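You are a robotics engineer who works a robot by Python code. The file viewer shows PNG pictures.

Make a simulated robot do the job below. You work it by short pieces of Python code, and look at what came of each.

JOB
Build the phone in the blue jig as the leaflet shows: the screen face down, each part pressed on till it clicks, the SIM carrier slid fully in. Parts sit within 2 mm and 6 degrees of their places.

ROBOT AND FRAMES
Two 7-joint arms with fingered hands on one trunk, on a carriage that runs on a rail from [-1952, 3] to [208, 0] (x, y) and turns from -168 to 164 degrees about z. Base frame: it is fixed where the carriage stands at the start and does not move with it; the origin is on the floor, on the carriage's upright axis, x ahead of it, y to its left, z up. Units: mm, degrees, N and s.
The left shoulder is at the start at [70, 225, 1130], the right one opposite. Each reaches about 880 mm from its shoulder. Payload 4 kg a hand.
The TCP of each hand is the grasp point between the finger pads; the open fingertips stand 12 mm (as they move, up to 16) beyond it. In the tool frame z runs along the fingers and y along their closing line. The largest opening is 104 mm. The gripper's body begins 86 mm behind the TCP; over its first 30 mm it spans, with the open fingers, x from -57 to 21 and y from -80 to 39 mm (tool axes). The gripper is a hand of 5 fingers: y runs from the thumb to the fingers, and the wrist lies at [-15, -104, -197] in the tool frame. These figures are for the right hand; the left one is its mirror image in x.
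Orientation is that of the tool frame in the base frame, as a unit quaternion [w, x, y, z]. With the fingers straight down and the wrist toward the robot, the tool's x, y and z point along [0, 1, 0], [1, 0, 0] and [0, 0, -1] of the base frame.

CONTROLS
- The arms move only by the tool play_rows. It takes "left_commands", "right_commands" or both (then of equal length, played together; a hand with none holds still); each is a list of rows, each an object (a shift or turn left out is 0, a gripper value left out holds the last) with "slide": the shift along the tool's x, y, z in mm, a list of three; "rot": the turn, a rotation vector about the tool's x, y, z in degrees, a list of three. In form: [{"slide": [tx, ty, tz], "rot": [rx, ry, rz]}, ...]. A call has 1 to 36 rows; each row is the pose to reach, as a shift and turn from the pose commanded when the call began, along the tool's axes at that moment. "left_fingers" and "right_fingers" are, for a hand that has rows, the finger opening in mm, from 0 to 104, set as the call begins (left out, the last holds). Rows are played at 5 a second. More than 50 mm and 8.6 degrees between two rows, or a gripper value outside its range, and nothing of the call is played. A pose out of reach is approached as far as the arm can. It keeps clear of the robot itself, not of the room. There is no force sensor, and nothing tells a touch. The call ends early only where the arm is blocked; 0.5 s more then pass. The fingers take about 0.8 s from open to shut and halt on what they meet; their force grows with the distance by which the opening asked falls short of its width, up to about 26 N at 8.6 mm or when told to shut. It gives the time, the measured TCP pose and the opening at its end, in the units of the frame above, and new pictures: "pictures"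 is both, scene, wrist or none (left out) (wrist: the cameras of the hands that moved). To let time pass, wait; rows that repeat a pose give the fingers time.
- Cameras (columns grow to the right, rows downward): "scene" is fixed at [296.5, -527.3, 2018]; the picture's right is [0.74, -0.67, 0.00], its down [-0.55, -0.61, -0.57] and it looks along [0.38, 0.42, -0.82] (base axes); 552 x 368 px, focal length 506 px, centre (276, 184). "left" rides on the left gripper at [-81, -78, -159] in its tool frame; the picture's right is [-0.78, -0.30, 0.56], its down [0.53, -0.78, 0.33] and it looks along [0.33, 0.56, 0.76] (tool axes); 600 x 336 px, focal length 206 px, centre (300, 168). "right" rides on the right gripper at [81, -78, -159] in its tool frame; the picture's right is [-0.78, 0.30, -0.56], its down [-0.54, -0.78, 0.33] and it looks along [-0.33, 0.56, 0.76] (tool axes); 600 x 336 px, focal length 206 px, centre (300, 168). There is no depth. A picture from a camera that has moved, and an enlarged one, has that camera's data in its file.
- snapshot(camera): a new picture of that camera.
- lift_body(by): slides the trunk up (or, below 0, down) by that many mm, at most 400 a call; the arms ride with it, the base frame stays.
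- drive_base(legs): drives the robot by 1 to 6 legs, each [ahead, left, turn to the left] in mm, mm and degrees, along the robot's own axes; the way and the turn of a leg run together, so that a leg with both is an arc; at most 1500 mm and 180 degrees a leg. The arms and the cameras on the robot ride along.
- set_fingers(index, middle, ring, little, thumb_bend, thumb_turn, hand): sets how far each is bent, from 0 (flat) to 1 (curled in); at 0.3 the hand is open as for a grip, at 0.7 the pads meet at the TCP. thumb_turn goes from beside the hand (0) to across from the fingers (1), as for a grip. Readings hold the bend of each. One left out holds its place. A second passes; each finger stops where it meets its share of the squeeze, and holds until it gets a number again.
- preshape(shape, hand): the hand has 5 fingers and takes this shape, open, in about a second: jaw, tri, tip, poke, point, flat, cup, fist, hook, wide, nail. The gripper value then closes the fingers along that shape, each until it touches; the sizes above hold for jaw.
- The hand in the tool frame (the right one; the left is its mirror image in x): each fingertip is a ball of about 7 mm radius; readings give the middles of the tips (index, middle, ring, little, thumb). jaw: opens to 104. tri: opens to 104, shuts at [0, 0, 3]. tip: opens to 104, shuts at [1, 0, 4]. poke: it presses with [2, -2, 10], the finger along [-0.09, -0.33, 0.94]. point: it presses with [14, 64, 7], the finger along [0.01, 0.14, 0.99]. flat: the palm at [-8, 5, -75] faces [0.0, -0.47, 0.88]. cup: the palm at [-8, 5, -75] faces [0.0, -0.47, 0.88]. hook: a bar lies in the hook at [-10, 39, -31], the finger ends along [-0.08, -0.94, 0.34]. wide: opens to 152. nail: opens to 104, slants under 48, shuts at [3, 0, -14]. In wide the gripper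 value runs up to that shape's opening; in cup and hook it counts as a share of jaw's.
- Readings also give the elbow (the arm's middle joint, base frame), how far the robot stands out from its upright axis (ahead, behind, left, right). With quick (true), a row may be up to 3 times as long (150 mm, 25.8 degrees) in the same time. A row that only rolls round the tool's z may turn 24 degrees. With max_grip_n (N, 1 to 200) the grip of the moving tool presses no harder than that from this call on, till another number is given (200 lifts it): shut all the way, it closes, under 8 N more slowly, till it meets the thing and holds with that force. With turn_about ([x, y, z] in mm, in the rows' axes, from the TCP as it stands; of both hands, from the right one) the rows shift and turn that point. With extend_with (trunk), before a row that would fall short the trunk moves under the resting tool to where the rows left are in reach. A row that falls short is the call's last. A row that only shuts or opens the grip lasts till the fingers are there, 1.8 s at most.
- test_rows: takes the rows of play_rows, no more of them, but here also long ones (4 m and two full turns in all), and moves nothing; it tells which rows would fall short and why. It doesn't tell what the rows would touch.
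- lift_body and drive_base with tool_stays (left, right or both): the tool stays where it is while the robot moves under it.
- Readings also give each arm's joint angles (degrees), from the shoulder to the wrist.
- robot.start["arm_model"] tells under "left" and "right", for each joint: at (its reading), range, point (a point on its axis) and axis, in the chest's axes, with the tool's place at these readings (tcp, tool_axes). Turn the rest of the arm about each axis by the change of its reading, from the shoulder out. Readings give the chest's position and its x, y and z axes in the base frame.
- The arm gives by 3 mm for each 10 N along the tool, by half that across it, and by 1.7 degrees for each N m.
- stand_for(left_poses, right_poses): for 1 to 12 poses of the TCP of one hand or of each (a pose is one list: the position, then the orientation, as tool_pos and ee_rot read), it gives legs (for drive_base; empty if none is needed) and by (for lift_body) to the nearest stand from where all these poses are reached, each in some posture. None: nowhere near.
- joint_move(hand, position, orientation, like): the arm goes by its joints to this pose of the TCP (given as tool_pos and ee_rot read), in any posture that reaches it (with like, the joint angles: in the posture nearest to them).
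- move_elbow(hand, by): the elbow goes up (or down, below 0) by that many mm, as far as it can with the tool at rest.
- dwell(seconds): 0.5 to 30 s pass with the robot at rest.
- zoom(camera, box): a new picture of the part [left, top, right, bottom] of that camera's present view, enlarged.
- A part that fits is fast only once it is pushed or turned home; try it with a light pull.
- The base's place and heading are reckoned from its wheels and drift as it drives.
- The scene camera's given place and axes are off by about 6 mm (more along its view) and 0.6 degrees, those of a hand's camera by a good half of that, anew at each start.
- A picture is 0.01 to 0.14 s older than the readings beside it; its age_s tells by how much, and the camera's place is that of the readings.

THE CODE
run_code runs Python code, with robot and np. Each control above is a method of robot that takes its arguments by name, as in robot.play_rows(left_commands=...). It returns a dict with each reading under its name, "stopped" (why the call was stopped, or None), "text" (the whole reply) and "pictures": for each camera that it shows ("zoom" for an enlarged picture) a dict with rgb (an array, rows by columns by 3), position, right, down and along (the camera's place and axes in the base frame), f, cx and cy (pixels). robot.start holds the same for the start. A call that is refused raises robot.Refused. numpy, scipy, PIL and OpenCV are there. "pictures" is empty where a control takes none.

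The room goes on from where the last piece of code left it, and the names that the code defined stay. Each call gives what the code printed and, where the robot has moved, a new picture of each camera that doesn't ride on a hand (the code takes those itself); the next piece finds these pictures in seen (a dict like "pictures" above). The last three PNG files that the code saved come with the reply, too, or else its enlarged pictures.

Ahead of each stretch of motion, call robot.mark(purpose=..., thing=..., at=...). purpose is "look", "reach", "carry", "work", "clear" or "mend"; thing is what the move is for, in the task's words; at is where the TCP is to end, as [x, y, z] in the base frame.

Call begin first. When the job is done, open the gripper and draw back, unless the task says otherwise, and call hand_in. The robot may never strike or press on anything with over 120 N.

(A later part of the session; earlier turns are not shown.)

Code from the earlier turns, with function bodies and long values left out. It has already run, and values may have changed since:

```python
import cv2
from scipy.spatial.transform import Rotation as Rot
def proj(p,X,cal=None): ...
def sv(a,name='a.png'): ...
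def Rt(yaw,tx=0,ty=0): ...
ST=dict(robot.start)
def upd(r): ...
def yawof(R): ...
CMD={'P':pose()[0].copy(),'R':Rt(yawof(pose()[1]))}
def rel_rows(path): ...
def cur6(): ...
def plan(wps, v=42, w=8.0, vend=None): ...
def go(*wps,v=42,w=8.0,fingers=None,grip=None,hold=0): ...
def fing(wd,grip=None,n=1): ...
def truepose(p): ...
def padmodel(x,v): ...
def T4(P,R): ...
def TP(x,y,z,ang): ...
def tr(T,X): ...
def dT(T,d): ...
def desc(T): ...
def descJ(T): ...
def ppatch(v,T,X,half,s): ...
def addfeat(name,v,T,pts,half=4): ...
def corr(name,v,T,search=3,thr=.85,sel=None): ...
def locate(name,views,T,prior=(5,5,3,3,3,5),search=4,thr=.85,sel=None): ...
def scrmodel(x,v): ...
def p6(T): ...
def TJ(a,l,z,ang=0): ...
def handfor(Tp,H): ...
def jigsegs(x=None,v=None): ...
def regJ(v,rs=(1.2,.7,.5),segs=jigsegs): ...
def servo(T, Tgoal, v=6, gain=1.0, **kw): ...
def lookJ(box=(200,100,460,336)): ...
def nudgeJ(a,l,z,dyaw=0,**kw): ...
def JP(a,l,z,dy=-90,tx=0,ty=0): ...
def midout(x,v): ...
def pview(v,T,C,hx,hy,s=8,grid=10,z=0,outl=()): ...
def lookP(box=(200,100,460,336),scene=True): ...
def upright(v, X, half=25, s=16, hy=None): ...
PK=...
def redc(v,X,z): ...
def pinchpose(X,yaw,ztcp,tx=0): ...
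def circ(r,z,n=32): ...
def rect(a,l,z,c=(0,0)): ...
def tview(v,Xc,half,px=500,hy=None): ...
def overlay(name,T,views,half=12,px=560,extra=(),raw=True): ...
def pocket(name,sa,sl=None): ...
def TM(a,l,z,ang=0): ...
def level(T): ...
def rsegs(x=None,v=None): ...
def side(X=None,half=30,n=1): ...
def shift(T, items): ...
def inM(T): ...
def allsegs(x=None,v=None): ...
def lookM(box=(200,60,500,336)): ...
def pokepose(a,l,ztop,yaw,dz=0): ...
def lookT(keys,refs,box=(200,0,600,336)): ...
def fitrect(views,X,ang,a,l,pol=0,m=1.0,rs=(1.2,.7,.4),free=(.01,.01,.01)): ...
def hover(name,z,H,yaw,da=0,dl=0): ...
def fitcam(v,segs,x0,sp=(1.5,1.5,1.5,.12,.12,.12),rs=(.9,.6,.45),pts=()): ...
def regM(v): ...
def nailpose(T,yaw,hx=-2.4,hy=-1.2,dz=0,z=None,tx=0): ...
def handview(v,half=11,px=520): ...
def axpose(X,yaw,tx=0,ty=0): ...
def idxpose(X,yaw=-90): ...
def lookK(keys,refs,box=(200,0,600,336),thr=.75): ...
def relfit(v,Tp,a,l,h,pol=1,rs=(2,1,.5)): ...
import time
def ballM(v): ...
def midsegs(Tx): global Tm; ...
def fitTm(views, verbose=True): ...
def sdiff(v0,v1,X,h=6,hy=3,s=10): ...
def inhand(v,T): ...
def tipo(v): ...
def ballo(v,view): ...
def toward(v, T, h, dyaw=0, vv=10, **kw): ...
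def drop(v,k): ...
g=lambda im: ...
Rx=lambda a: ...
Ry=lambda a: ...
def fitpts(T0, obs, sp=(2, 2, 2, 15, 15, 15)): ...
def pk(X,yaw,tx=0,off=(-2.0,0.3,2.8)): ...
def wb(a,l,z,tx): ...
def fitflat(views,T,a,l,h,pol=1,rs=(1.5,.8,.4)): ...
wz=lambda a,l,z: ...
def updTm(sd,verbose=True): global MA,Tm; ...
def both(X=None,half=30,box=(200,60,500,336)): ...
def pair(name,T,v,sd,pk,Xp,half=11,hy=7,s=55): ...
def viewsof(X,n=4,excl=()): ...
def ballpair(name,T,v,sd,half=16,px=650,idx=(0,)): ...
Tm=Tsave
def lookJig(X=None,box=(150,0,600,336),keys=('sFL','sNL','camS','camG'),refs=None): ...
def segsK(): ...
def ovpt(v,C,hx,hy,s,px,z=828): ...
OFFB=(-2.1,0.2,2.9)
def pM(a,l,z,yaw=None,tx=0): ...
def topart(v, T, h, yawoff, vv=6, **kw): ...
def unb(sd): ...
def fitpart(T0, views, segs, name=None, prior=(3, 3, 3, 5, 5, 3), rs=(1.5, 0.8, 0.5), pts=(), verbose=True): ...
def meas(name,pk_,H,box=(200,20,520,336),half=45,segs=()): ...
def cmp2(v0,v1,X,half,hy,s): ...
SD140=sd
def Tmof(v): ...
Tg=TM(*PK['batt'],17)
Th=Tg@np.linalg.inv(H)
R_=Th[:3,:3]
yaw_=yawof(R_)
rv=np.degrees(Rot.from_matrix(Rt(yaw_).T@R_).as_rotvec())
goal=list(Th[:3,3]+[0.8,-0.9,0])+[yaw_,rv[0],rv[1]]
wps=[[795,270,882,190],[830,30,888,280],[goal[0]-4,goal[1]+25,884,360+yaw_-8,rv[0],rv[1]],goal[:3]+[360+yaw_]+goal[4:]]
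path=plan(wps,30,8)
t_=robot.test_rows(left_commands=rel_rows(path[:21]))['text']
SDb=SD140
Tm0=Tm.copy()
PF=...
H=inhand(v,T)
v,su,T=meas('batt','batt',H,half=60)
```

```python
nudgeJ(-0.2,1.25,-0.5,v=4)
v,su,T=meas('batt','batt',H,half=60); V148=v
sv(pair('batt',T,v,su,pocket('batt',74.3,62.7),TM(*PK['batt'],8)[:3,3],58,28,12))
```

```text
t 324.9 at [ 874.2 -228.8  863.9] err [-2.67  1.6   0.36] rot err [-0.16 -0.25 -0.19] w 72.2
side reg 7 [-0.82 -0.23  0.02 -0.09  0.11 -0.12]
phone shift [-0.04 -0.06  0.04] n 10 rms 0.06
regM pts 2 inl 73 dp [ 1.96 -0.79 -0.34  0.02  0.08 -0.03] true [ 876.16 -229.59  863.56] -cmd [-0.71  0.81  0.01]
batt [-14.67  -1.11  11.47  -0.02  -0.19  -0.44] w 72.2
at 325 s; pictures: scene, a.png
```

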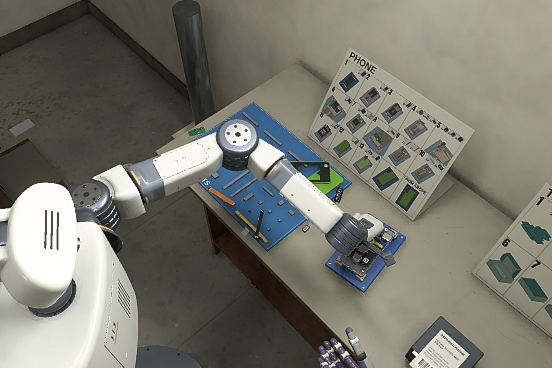

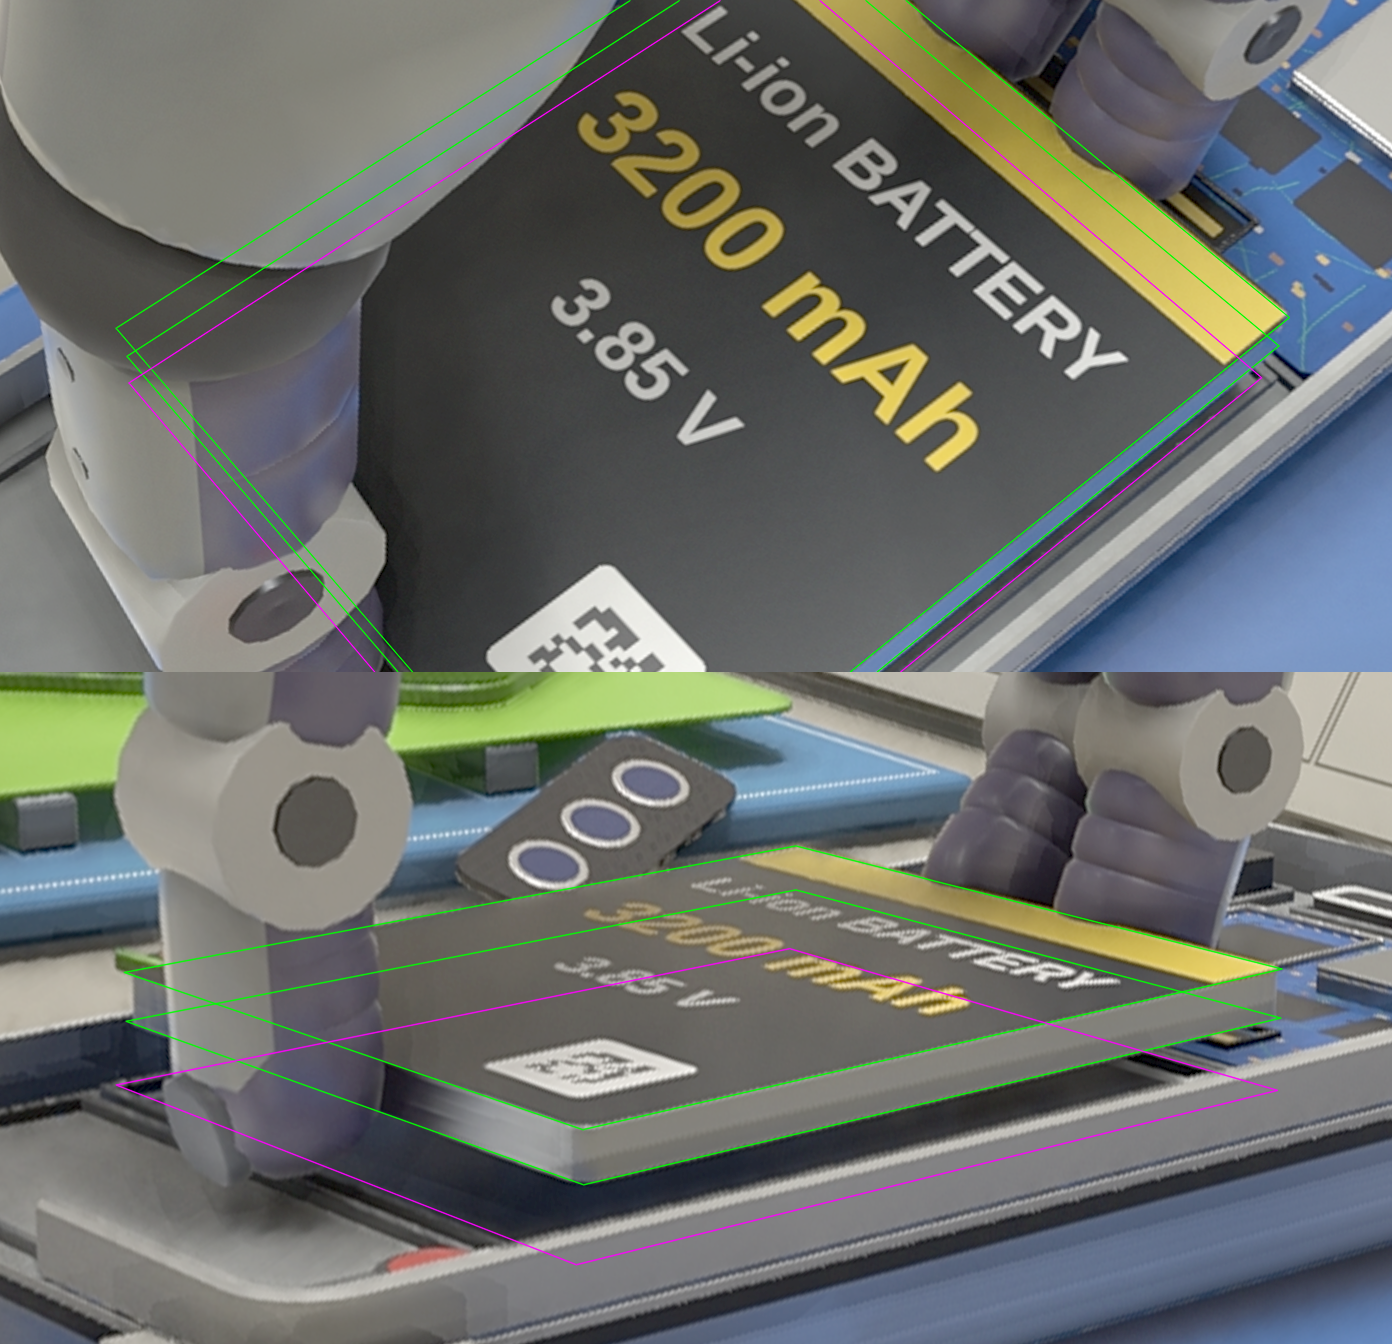

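```python
nudgeJ(0.0,0.95,0,v=4)
v,su,T=meas('batt','batt',H,half=60); V149=v
sv(pair('batt',T,v,su,pocket('batt',74.3,62.7),TM(*PK['batt'],8)[:3,3],58,28,12))
```

```text
t 325.4 at [ 874.2 -229.1  861.8] err [-2.53  0.36 -1.74] rot err [-0.16 -0.25 -0.19] w 72.2
side reg 7 [-0.96 -0.21 -0.1  -0.07  0.1  -0.14]
phone shift [-0.01 -0.05  0.02] n 9 rms 0.05
regM pts 3 inl 73 dp [ 1.27  2.52 -1.1   0.   -0.02  0.08] true [ 875.2  -228.9   863.01] -cmd [-1.53  0.56 -0.53]
batt [-15.61  -0.26  10.9   -0.    -0.19  -0.4 ] w 72.2
at 325 s; pictures: scene, a.png
```

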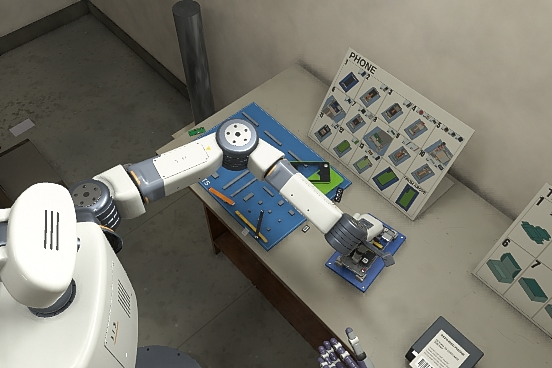

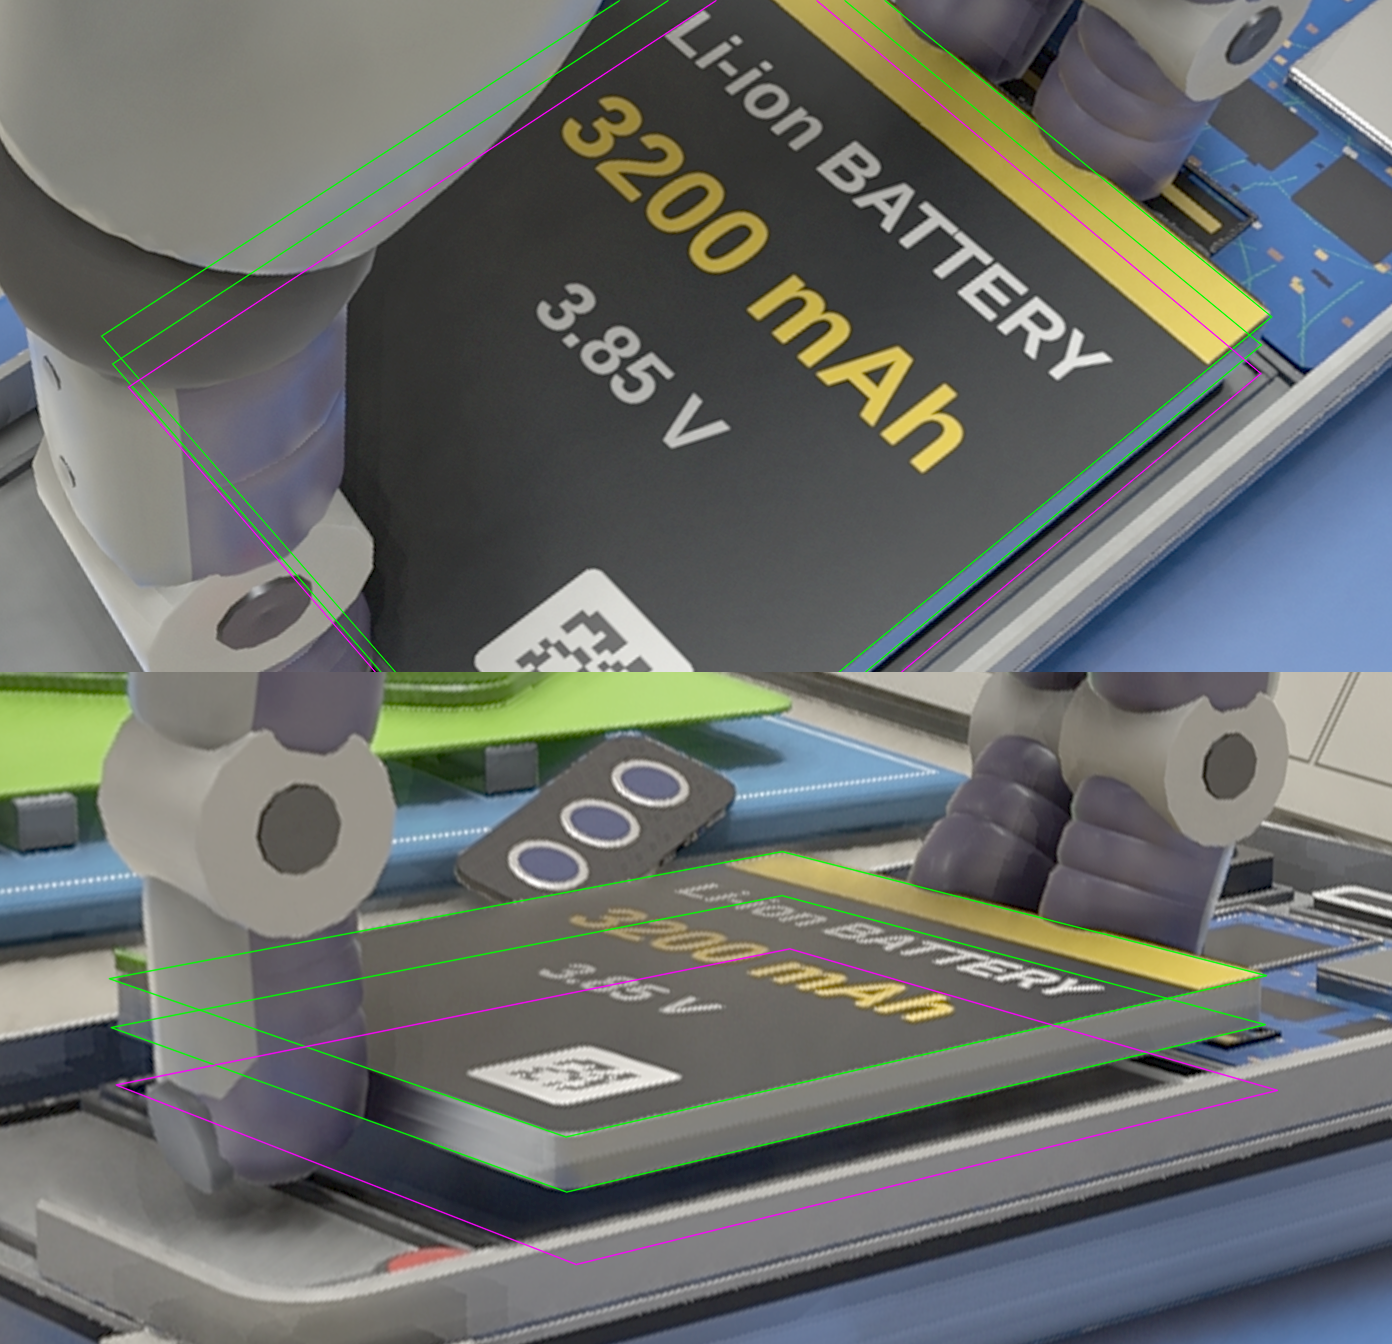

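```python
nudgeJ(0.8,0.1,0.1,v=4)
v,su,T=meas('batt','batt',H,half=60); V150=v
e=inM(T)[:2]-PK['batt']
if -0.9<e[0]<0.3 and abs(e[1])<0.5:
    robot.mark(purpose='clear',thing='battery',at=[float(x) for x in CMD['P']+[0,0,20]])
    fing(82,n=2)
    v,sd=both(TM(*PK['batt'],5)[:3,3],60,box=(200,20,520,336)); su=unb(sd); V151=v
    T=fitpart(TM(*PK['batt'],5.3),[v,su],(),'batt',verbose=False); print(inM(T))
sv(pair('batt',T,v,su,pocket('batt',74.3,62.7),TM(*PK['batt'],8)[:3,3],58,28,12))
```

```text
t 325.9 at [ 875.3 -227.5  862.2] err [-2.21  1.75 -1.44] rot err [-0.16 -0.25 -0.19] w 72.2
side reg 7 [-0.88 -0.22 -0.07 -0.08  0.1  -0.13]
phone shift [-0.02 -0.05  0.03] n 9 rms 0.04
regM pts 3 inl 77 dp [ 0.16 -0.37  1.01  0.08  0.1  -0.01] true [ 875.46 -227.87  863.21] -cmd [-2.05  1.38 -0.43]
batt [-15.19   0.51  11.36   0.    -0.16  -0.38] w 72.2
at 326 s; pictures: scene, a.png
```

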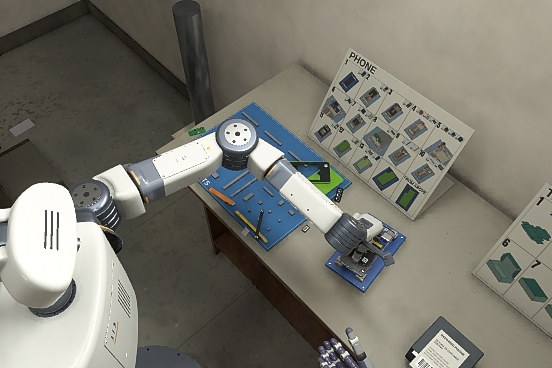

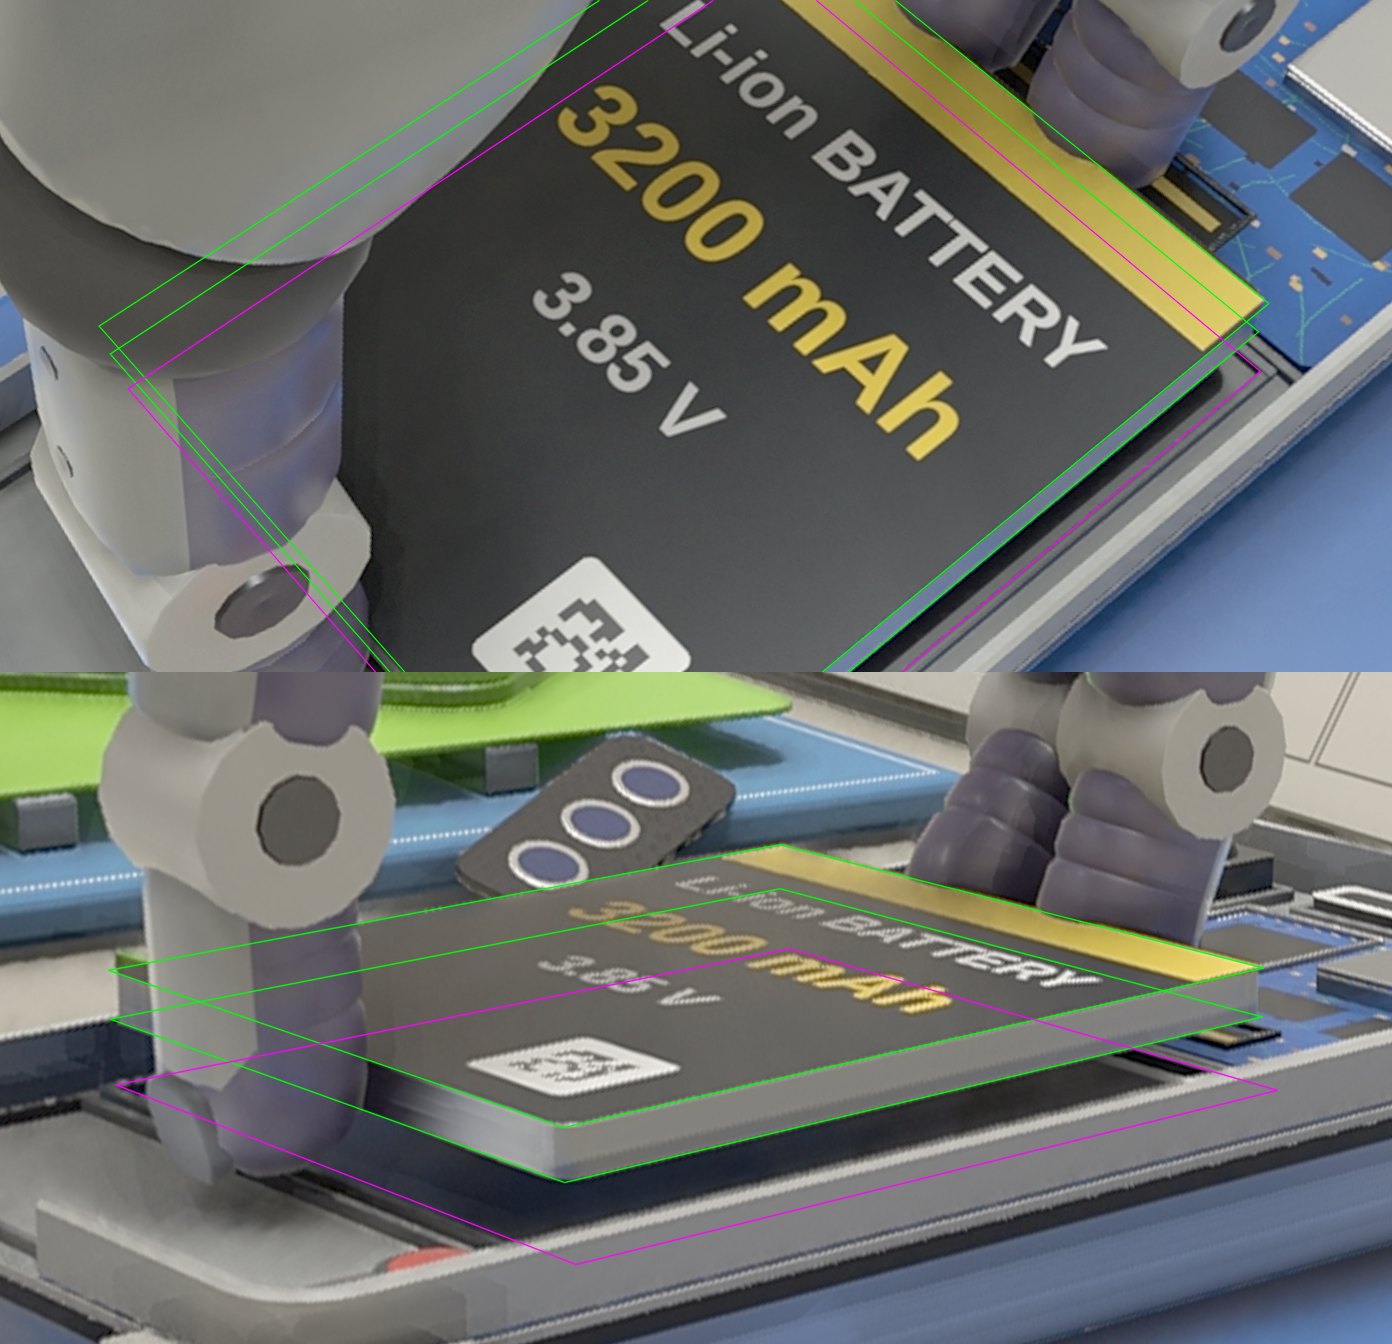

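```python
robot.mark(purpose='clear',thing='battery',at=[float(x) for x in CMD['P']+[0,0,20]])
fing(82,n=2)
v,sd=both(TM(*PK['batt'],5)[:3,3],60,box=(200,20,520,336)); su=unb(sd); V151=v; SD151=sd
T=fitpart(TM(*PK['batt'],5.3),[v,su],(),'batt',verbose=False); print(inM(T))
sv(pair('batt',T,v,su,pocket('batt',74.3,62.7),TM(*PK['batt'],8)[:3,3],58,28,12))
```

```text
w 83.9 [[-9.2, 47.8, 4.2], [8.8, 48.0, 3.9], [25.6, -7.7, -57.4], [37.5, -7.9, -63.0], [-0.9, -48.2, 3.7]] [-2.21  1.75 -1.04]
side reg 7 [-0.82 -0.23  0.03 -0.08  0.1  -0.11]
phone shift [ 0.08 -0.07  0.03] n 9 rms 0.05
regM pts 3 inl 80 dp [ 0.26 -0.29  1.25  0.03  0.11 -0.02] true [ 875.56 -227.79  863.85] -cmd [-1.96  1.46  0.21]
[-14.13  -0.09   5.     1.68  -0.21  -0.13]
at 327 s; pictures: scene, a.png
```

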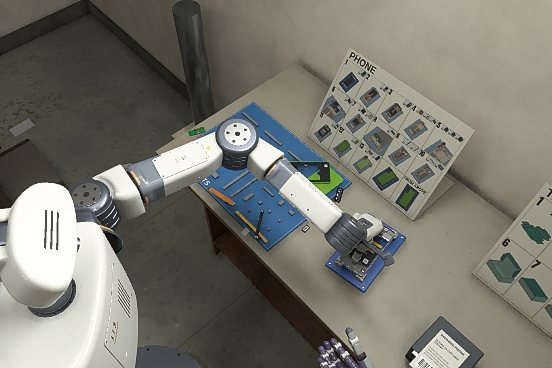

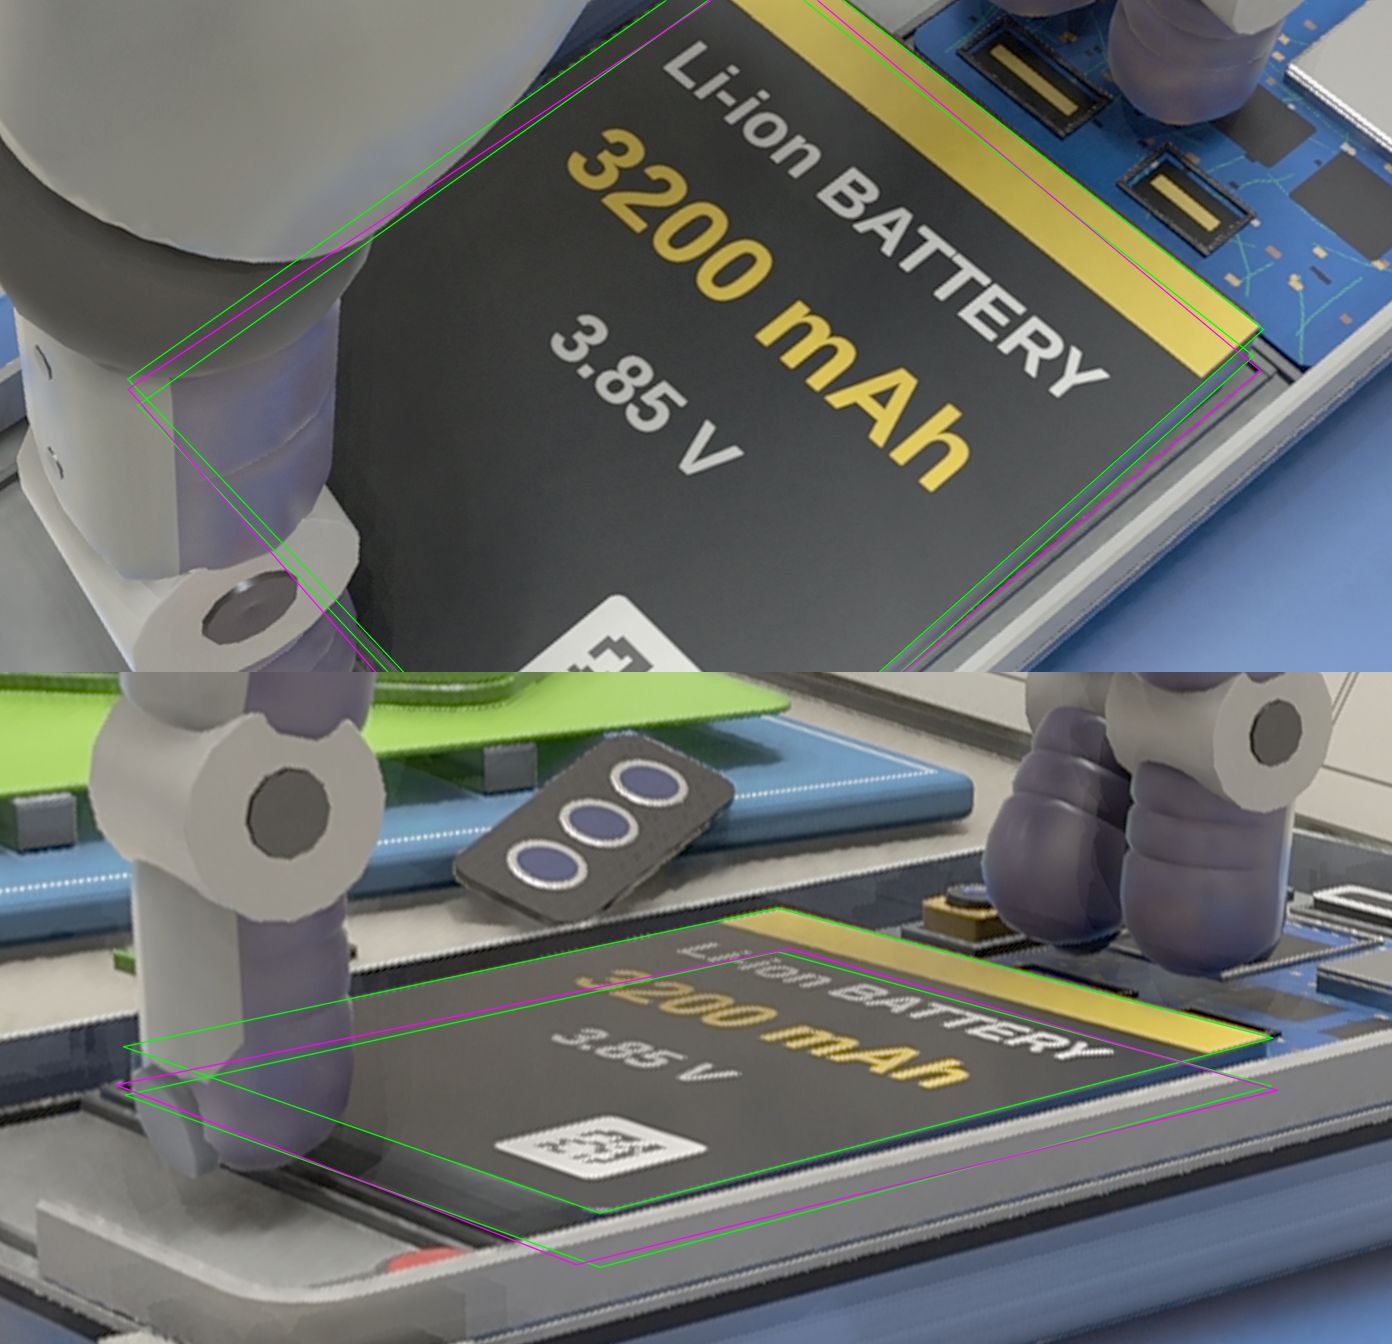

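```python
Xc=TM(*PK['batt'],5.0)[:3,3]
robot.mark(purpose='work',thing='battery',at=[float(x) for x in Xc+[0,0,10]])
c=cur6(); c[2]+=9; c[4]=0; c[5]=0
go(list(c),v=8)
zt=Xc[2]+11.3
go([Xc[0]+1.5,Xc[1]-1,zt+4.5,c[3]],v=2,fingers=24,grip=26,hold=3)
time.sleep(1); print(ST['left_fingertips'])
sd=side(Xc,60); SD152=sd
go([Xc[0]+1.5,Xc[1]-1,zt-8,c[3]],v=4,hold=1)
v,sd=both(Xc,60,box=(200,20,520,336)); su=unb(sd); V152=v
T=fitpart(T,[v,su],(),'batt',verbose=False); print(inM(T))
sv(pair('batt',T,v,su,pocket('batt',74.3,62.7),TM(*PK['batt'],8)[:3,3],58,28,12))
```

```text
t 328.1 at [ 877.7 -226.2  870.5] err [ 0.19  3.05 -2.14] rot err [-0.24 -0.1  -0.1 ] w 83.9
t 330.9 at [ 873.1 -230.2  869.4] err [-0.36 -0.02 -0.81] rot err [-0.24 -0.1  -0.1 ] w 24.4
[[-7.6, 19.0, 4.2], [9.0, 19.0, 3.7], [24.6, -7.5, -54.5], [36.5, -9.3, -61.4], [0.2, -19.7, 2.3]]
side reg 7 [-0.79 -0.23  0.04 -0.08  0.11 -0.11]
t 332.6 at [ 872.7 -229.4  865.8] err [-0.76  0.78  8.09] rot err [-0.57  0.03 -0.19] w 24.0
side reg 7 [-2.5   0.3   0.75 -0.09  0.   -0.14]
phone shift [-0.09 -0.23  0.08] n 13 rms 0.10
regM pts 3 inl 78 dp [-0.06 -0.67 -0.03  0.05  0.08  0.02] true [ 872.64 -230.07  865.77] -cmd [-0.82  0.12  8.06]
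[-14.02  -0.06   4.33   1.1   -0.12  -1.  ]
at 333 s; pictures: scene, a.png
```

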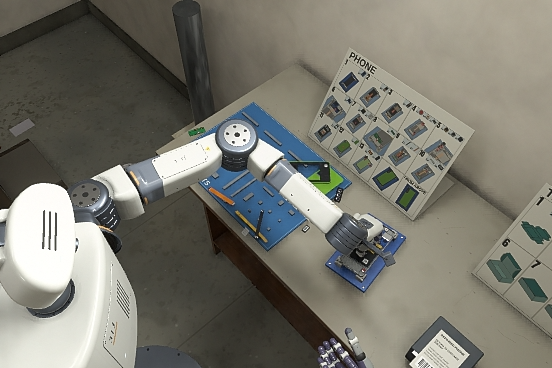

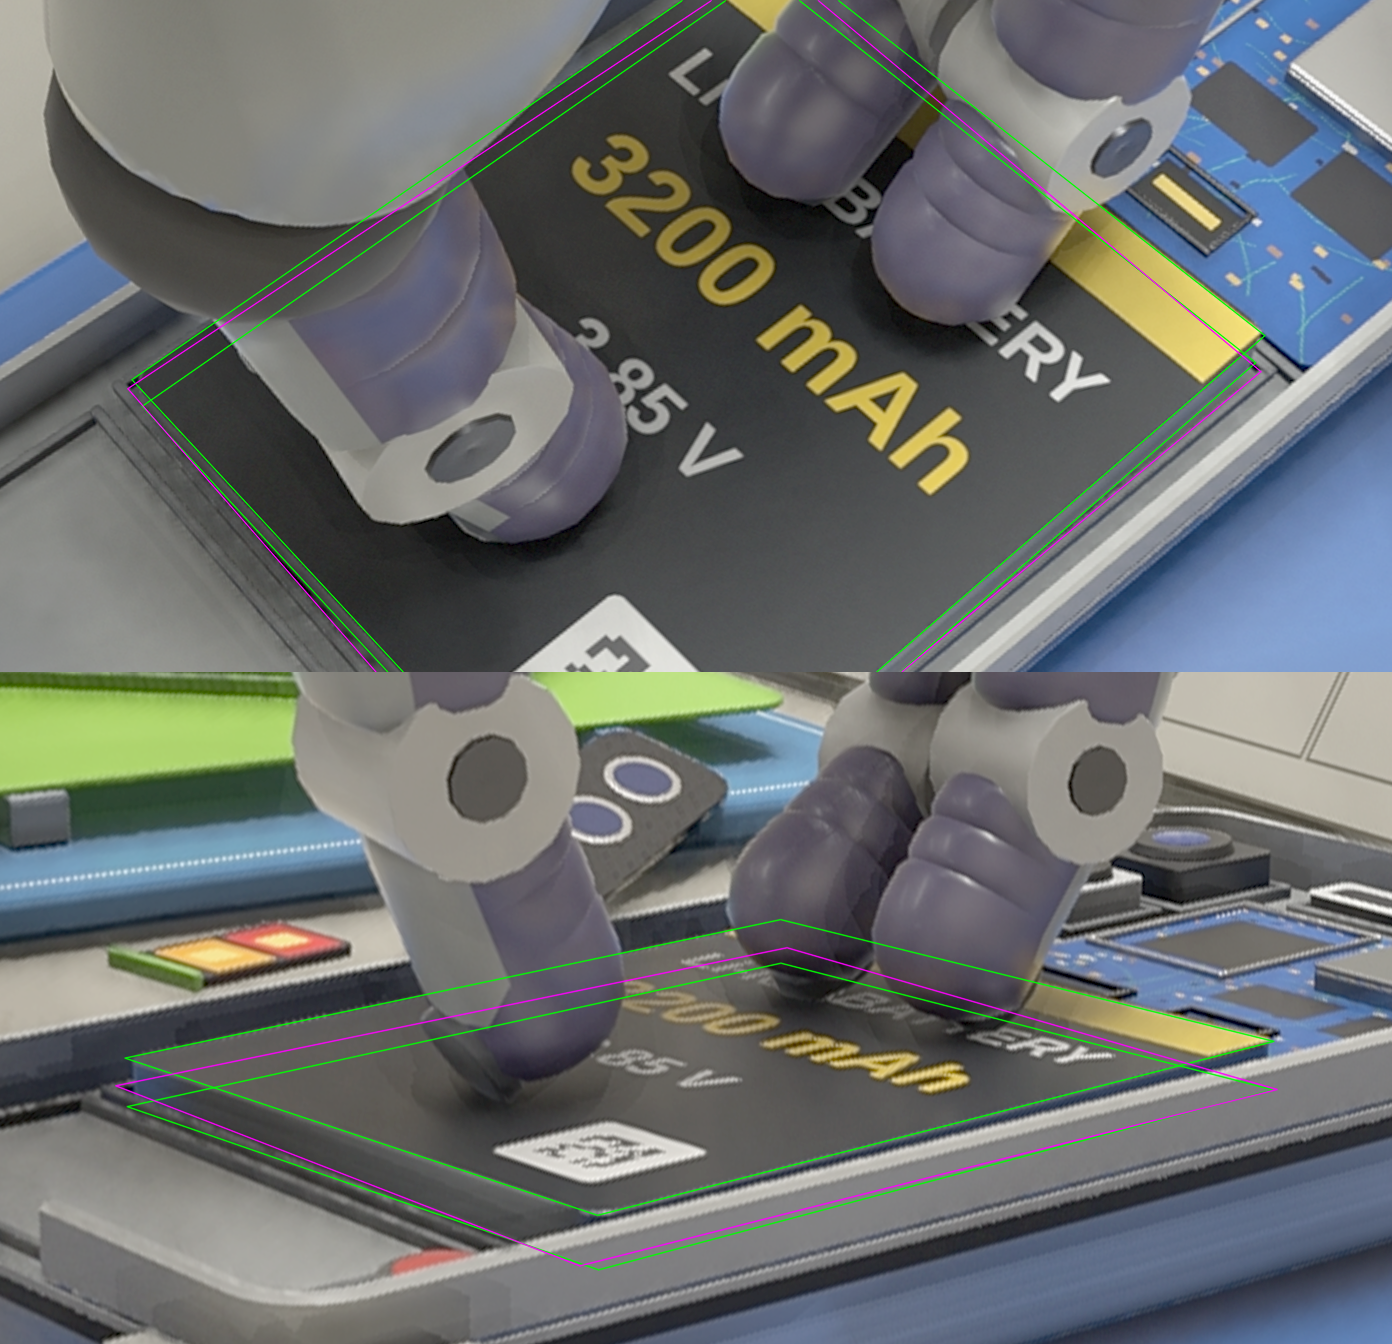

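```python
nudgeJ(-1.2,0.6,0.5,-3.0,v=2,w=1.5,hold=1)
v,sd=both(Xc,60,box=(200,20,520,336)); su=unb(sd); V153=v
T=fitpart(T,[v,su],(),'batt',verbose=False); print(inM(T))
sv(pair('batt',T,v,su,pocket('batt',74.3,62.7),TM(*PK['batt'],8)[:3,3],58,28,12))
```

```text
t 334.2 at [ 872.9 -230.2  865.2] err [ 0.71 -0.44  6.99] rot err [-0.57  0.05  0.3 ] w 22.6
side reg 7 [-1.82  0.27  0.71 -0.09  0.03 -0.13]
phone shift [-0.15 -0.14  0.  ] n 14 rms 0.10
regM pts 3 inl 81 dp [-0.43  0.82  0.78  0.07  0.02 -0.06] true [ 872.47 -229.38  865.98] -cmd [0.28 0.38 7.77]
[-14.03  -0.06   4.31   1.17  -0.1   -1.03]
at 334 s; pictures: scene, a.png
```

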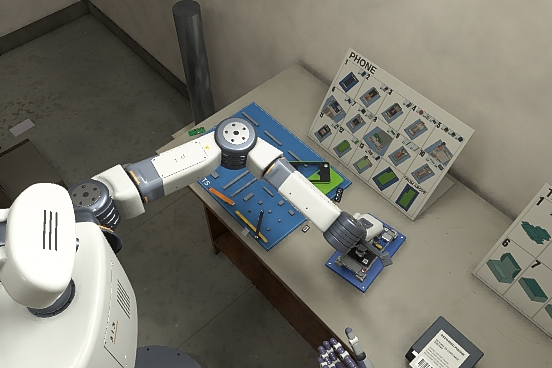

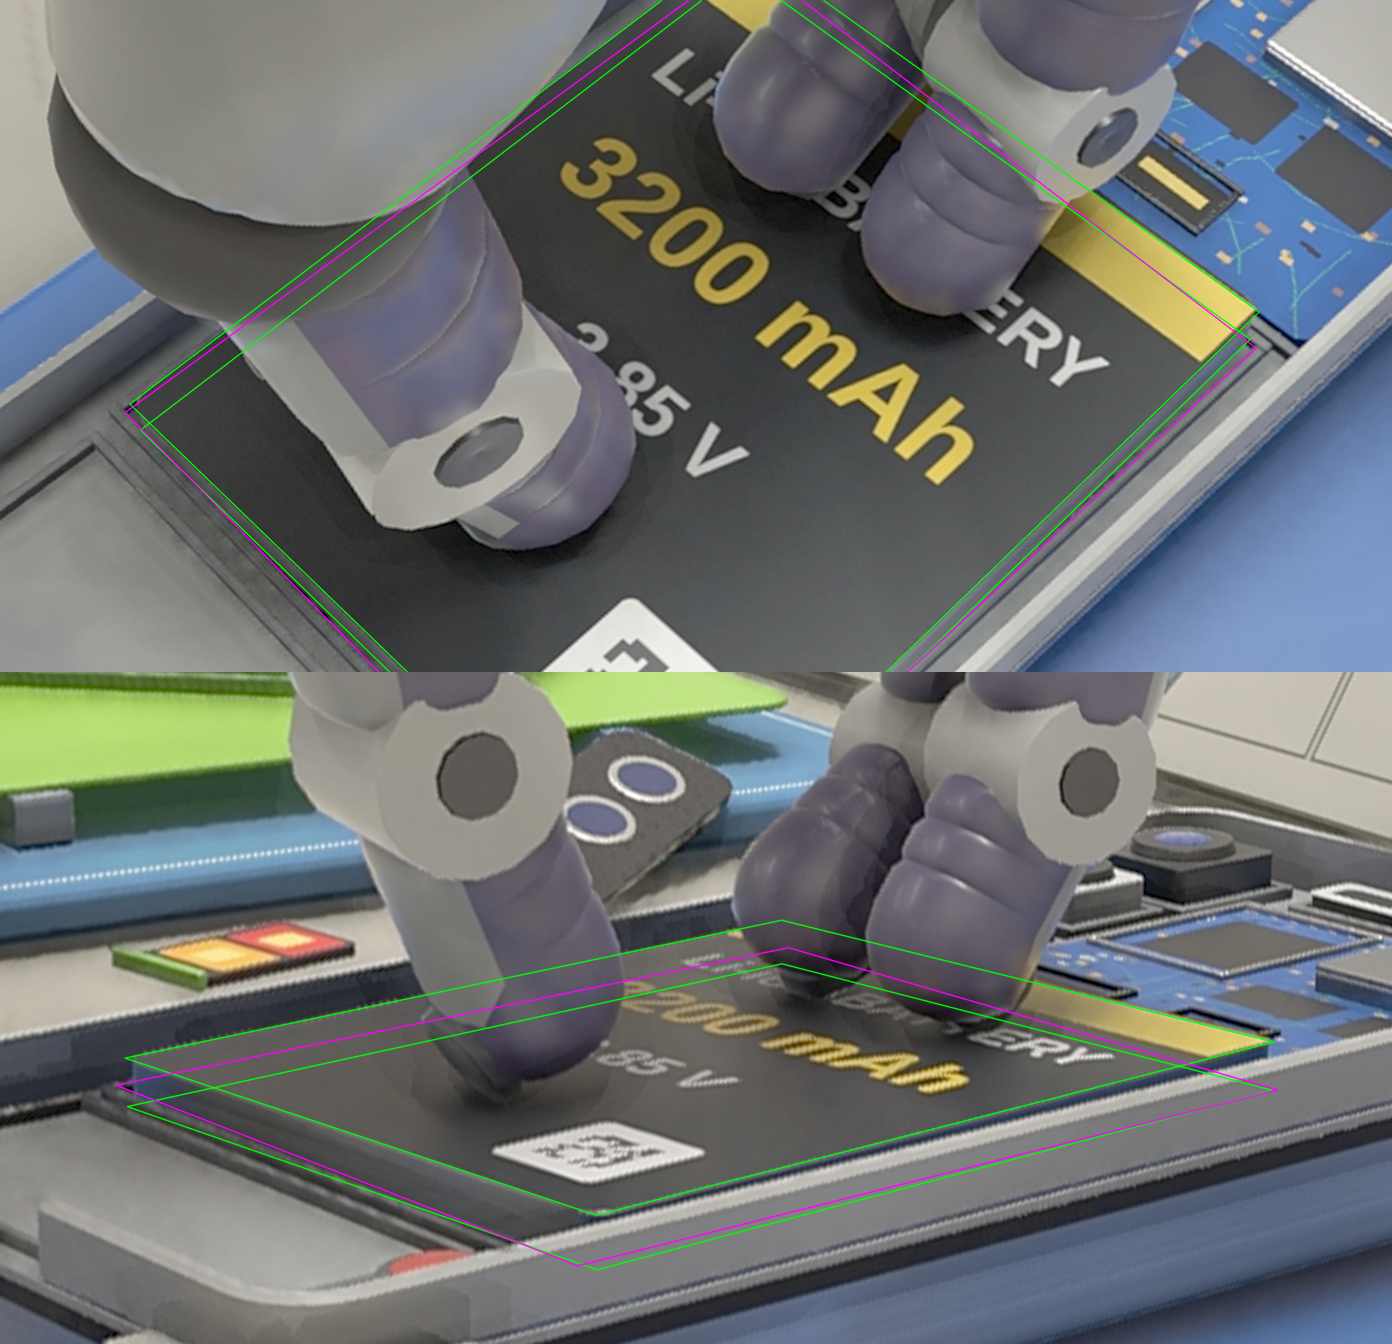

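```python
robot.mark(purpose='work',thing='battery',at=[float(x) for x in TM(29,-24,12)[:3,3]])
c=cur6(); c[2]+=16
yw=6
go(list(c),pM(31,-25,32,yaw=6),v=14)
upd(robot.preshape(shape='poke',hand='left'))
v,sd=both(Xc,60,box=(200,20,520,336)); su=unb(sd); V154=v; SD154=sd
T=fitpart(T,[v,su],(),'batt',verbose=False); print(inM(T))
sv(pair('batt',T,v,su,pocket('batt',74.3,62.7),TM(*PK['batt'],8)[:3,3],58,28,12))
```

```text
t 335.8 at [ 917.4 -244.4  882.7] err [-2.57  0.85 -1.54] rot err [0.06 0.41 0.08] w 23.0
side reg 7 [-0.58 -0.32  0.19 -0.09  0.12 -0.07]
phone shift [-0.03  0.05 -0.01] n 16 rms 0.03
regM pts 2 inl 38 dp [ 0.77  0.28 -0.27 -0.11 -0.05  0.04] true [ 918.07 -244.22  882.63] -cmd [-1.91  1.03 -1.6 ]
[-14.15  -0.32   4.37   1.21  -0.    -1.11]
at 337 s; pictures: scene, a.png
```

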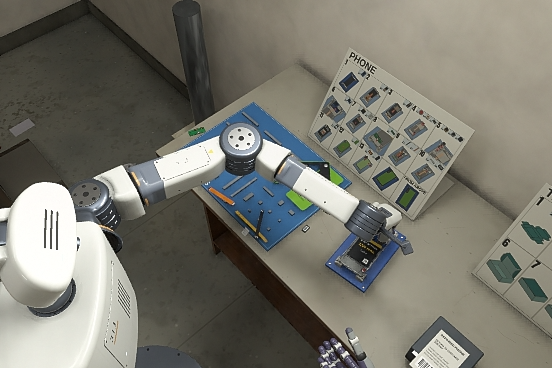

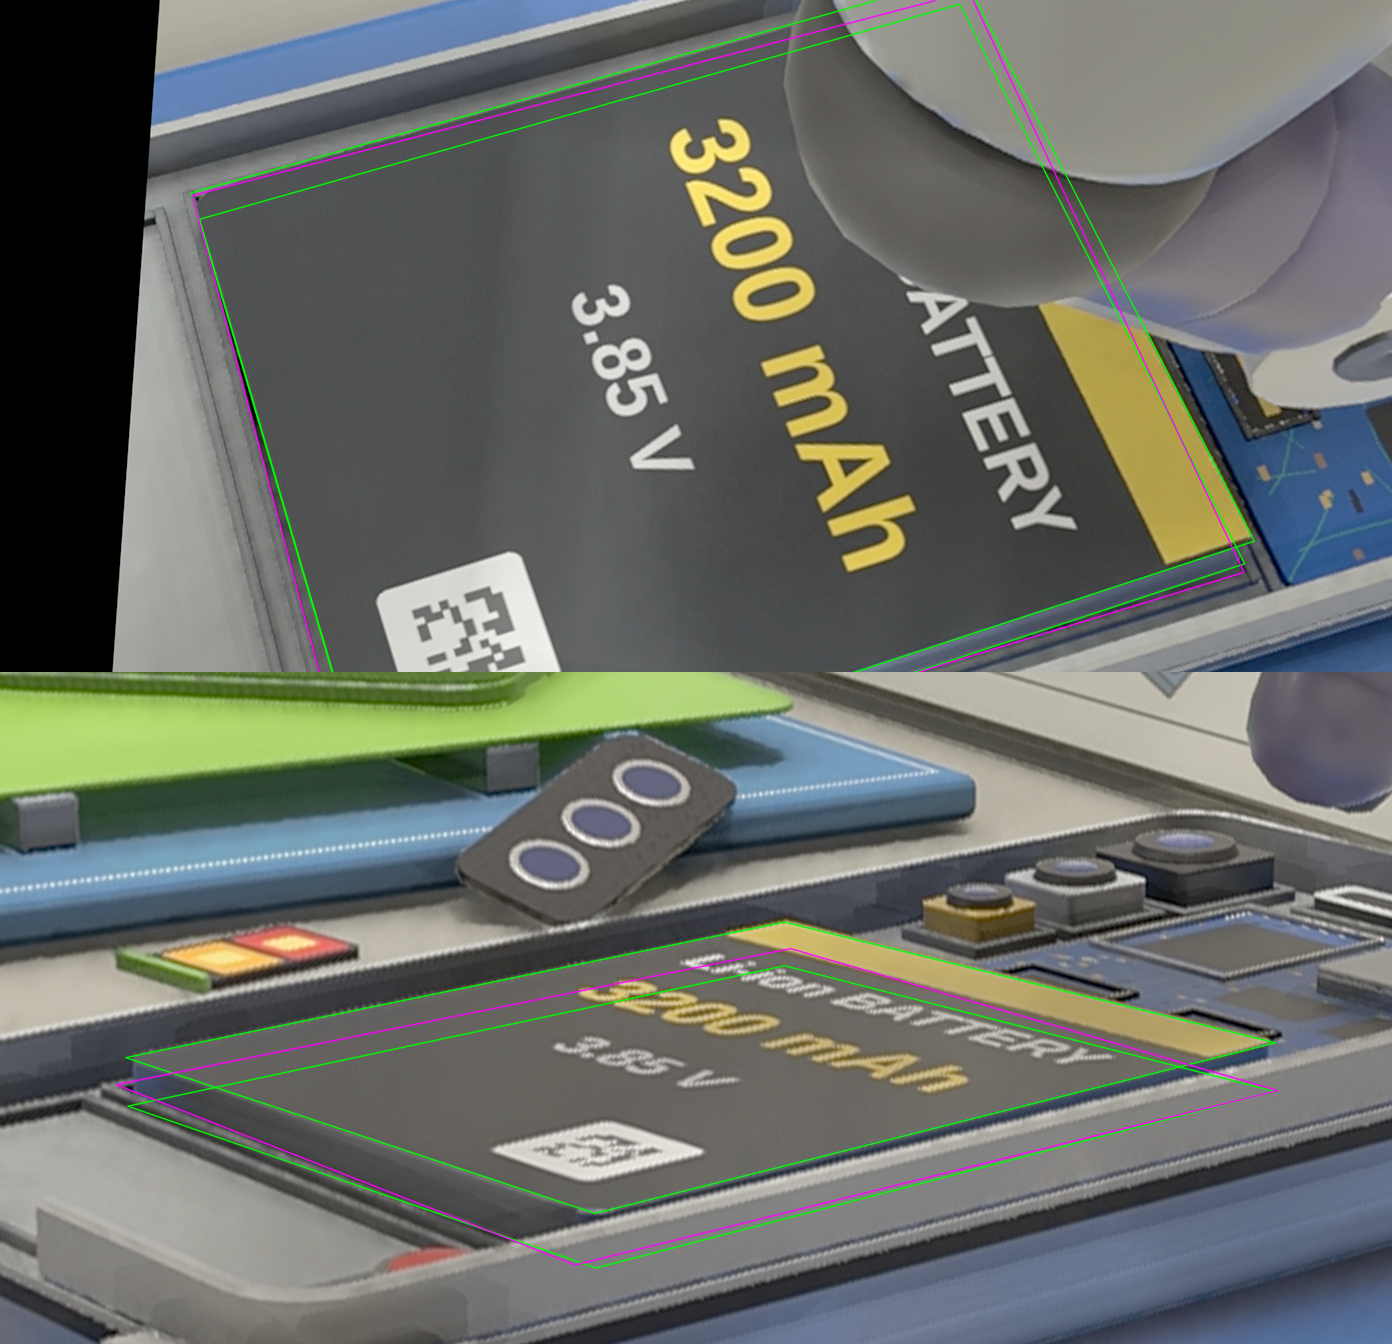

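```python
go(pM(32.6,-26,16),pM(32.6,-26,10.0),v=6,fingers=0,grip=26)
v,sd=both(Xc,60,box=(200,20,520,336)); su=unb(sd); V155=v; print(ballM(v),v['tips'][0])
def ballim(v,su,X,half=22,hy=12,s=28):
    out=[]; Pt,Rr=truepose(v); B=Pt+Rr@np.array(OFFB); print('ball(OFFB)',tr(np.linalg.inv(Tm),B))
    for w_ in(v,su):
        q=upright(w_,X,half,s,hy); q['rgb']=g(q['rgb']); uv=proj(q,B); d=np.linalg.norm(B-q['position']); cv2.circle(q['rgb'],(int(uv[0]),int(uv[1])),int(7*q['f']/d),(0,255,0),1); out.append(q['rgb'])
    return np.vstack(out)
sv(ballim(v,su,TM(26,-26,6)[:3,3]))
```

```text
t 338.9 at [ 920.7 -245.1  861.4] err [-1.05  0.73 -0.83] rot err [-0.18  0.32  0.  ] w 0.0
side reg 7 [-0.52 -0.34  0.18 -0.1   0.12 -0.07]
phone shift [-0.06  0.02  0.02] n 14 rms 0.02
regM pts 1 inl 33 dp [ 0.78  0.5  -0.29  0.03 -0.    0.02] true [ 921.48 -244.6   861.11] -cmd [-0.28  1.23 -1.12]
[ 33.14 -24.05   9.38] [-1.4  0.8  2.4]
ball(OFFB) [ 32.51 -24.73   8.88]
at 339 s; pictures: scene, a.png
```

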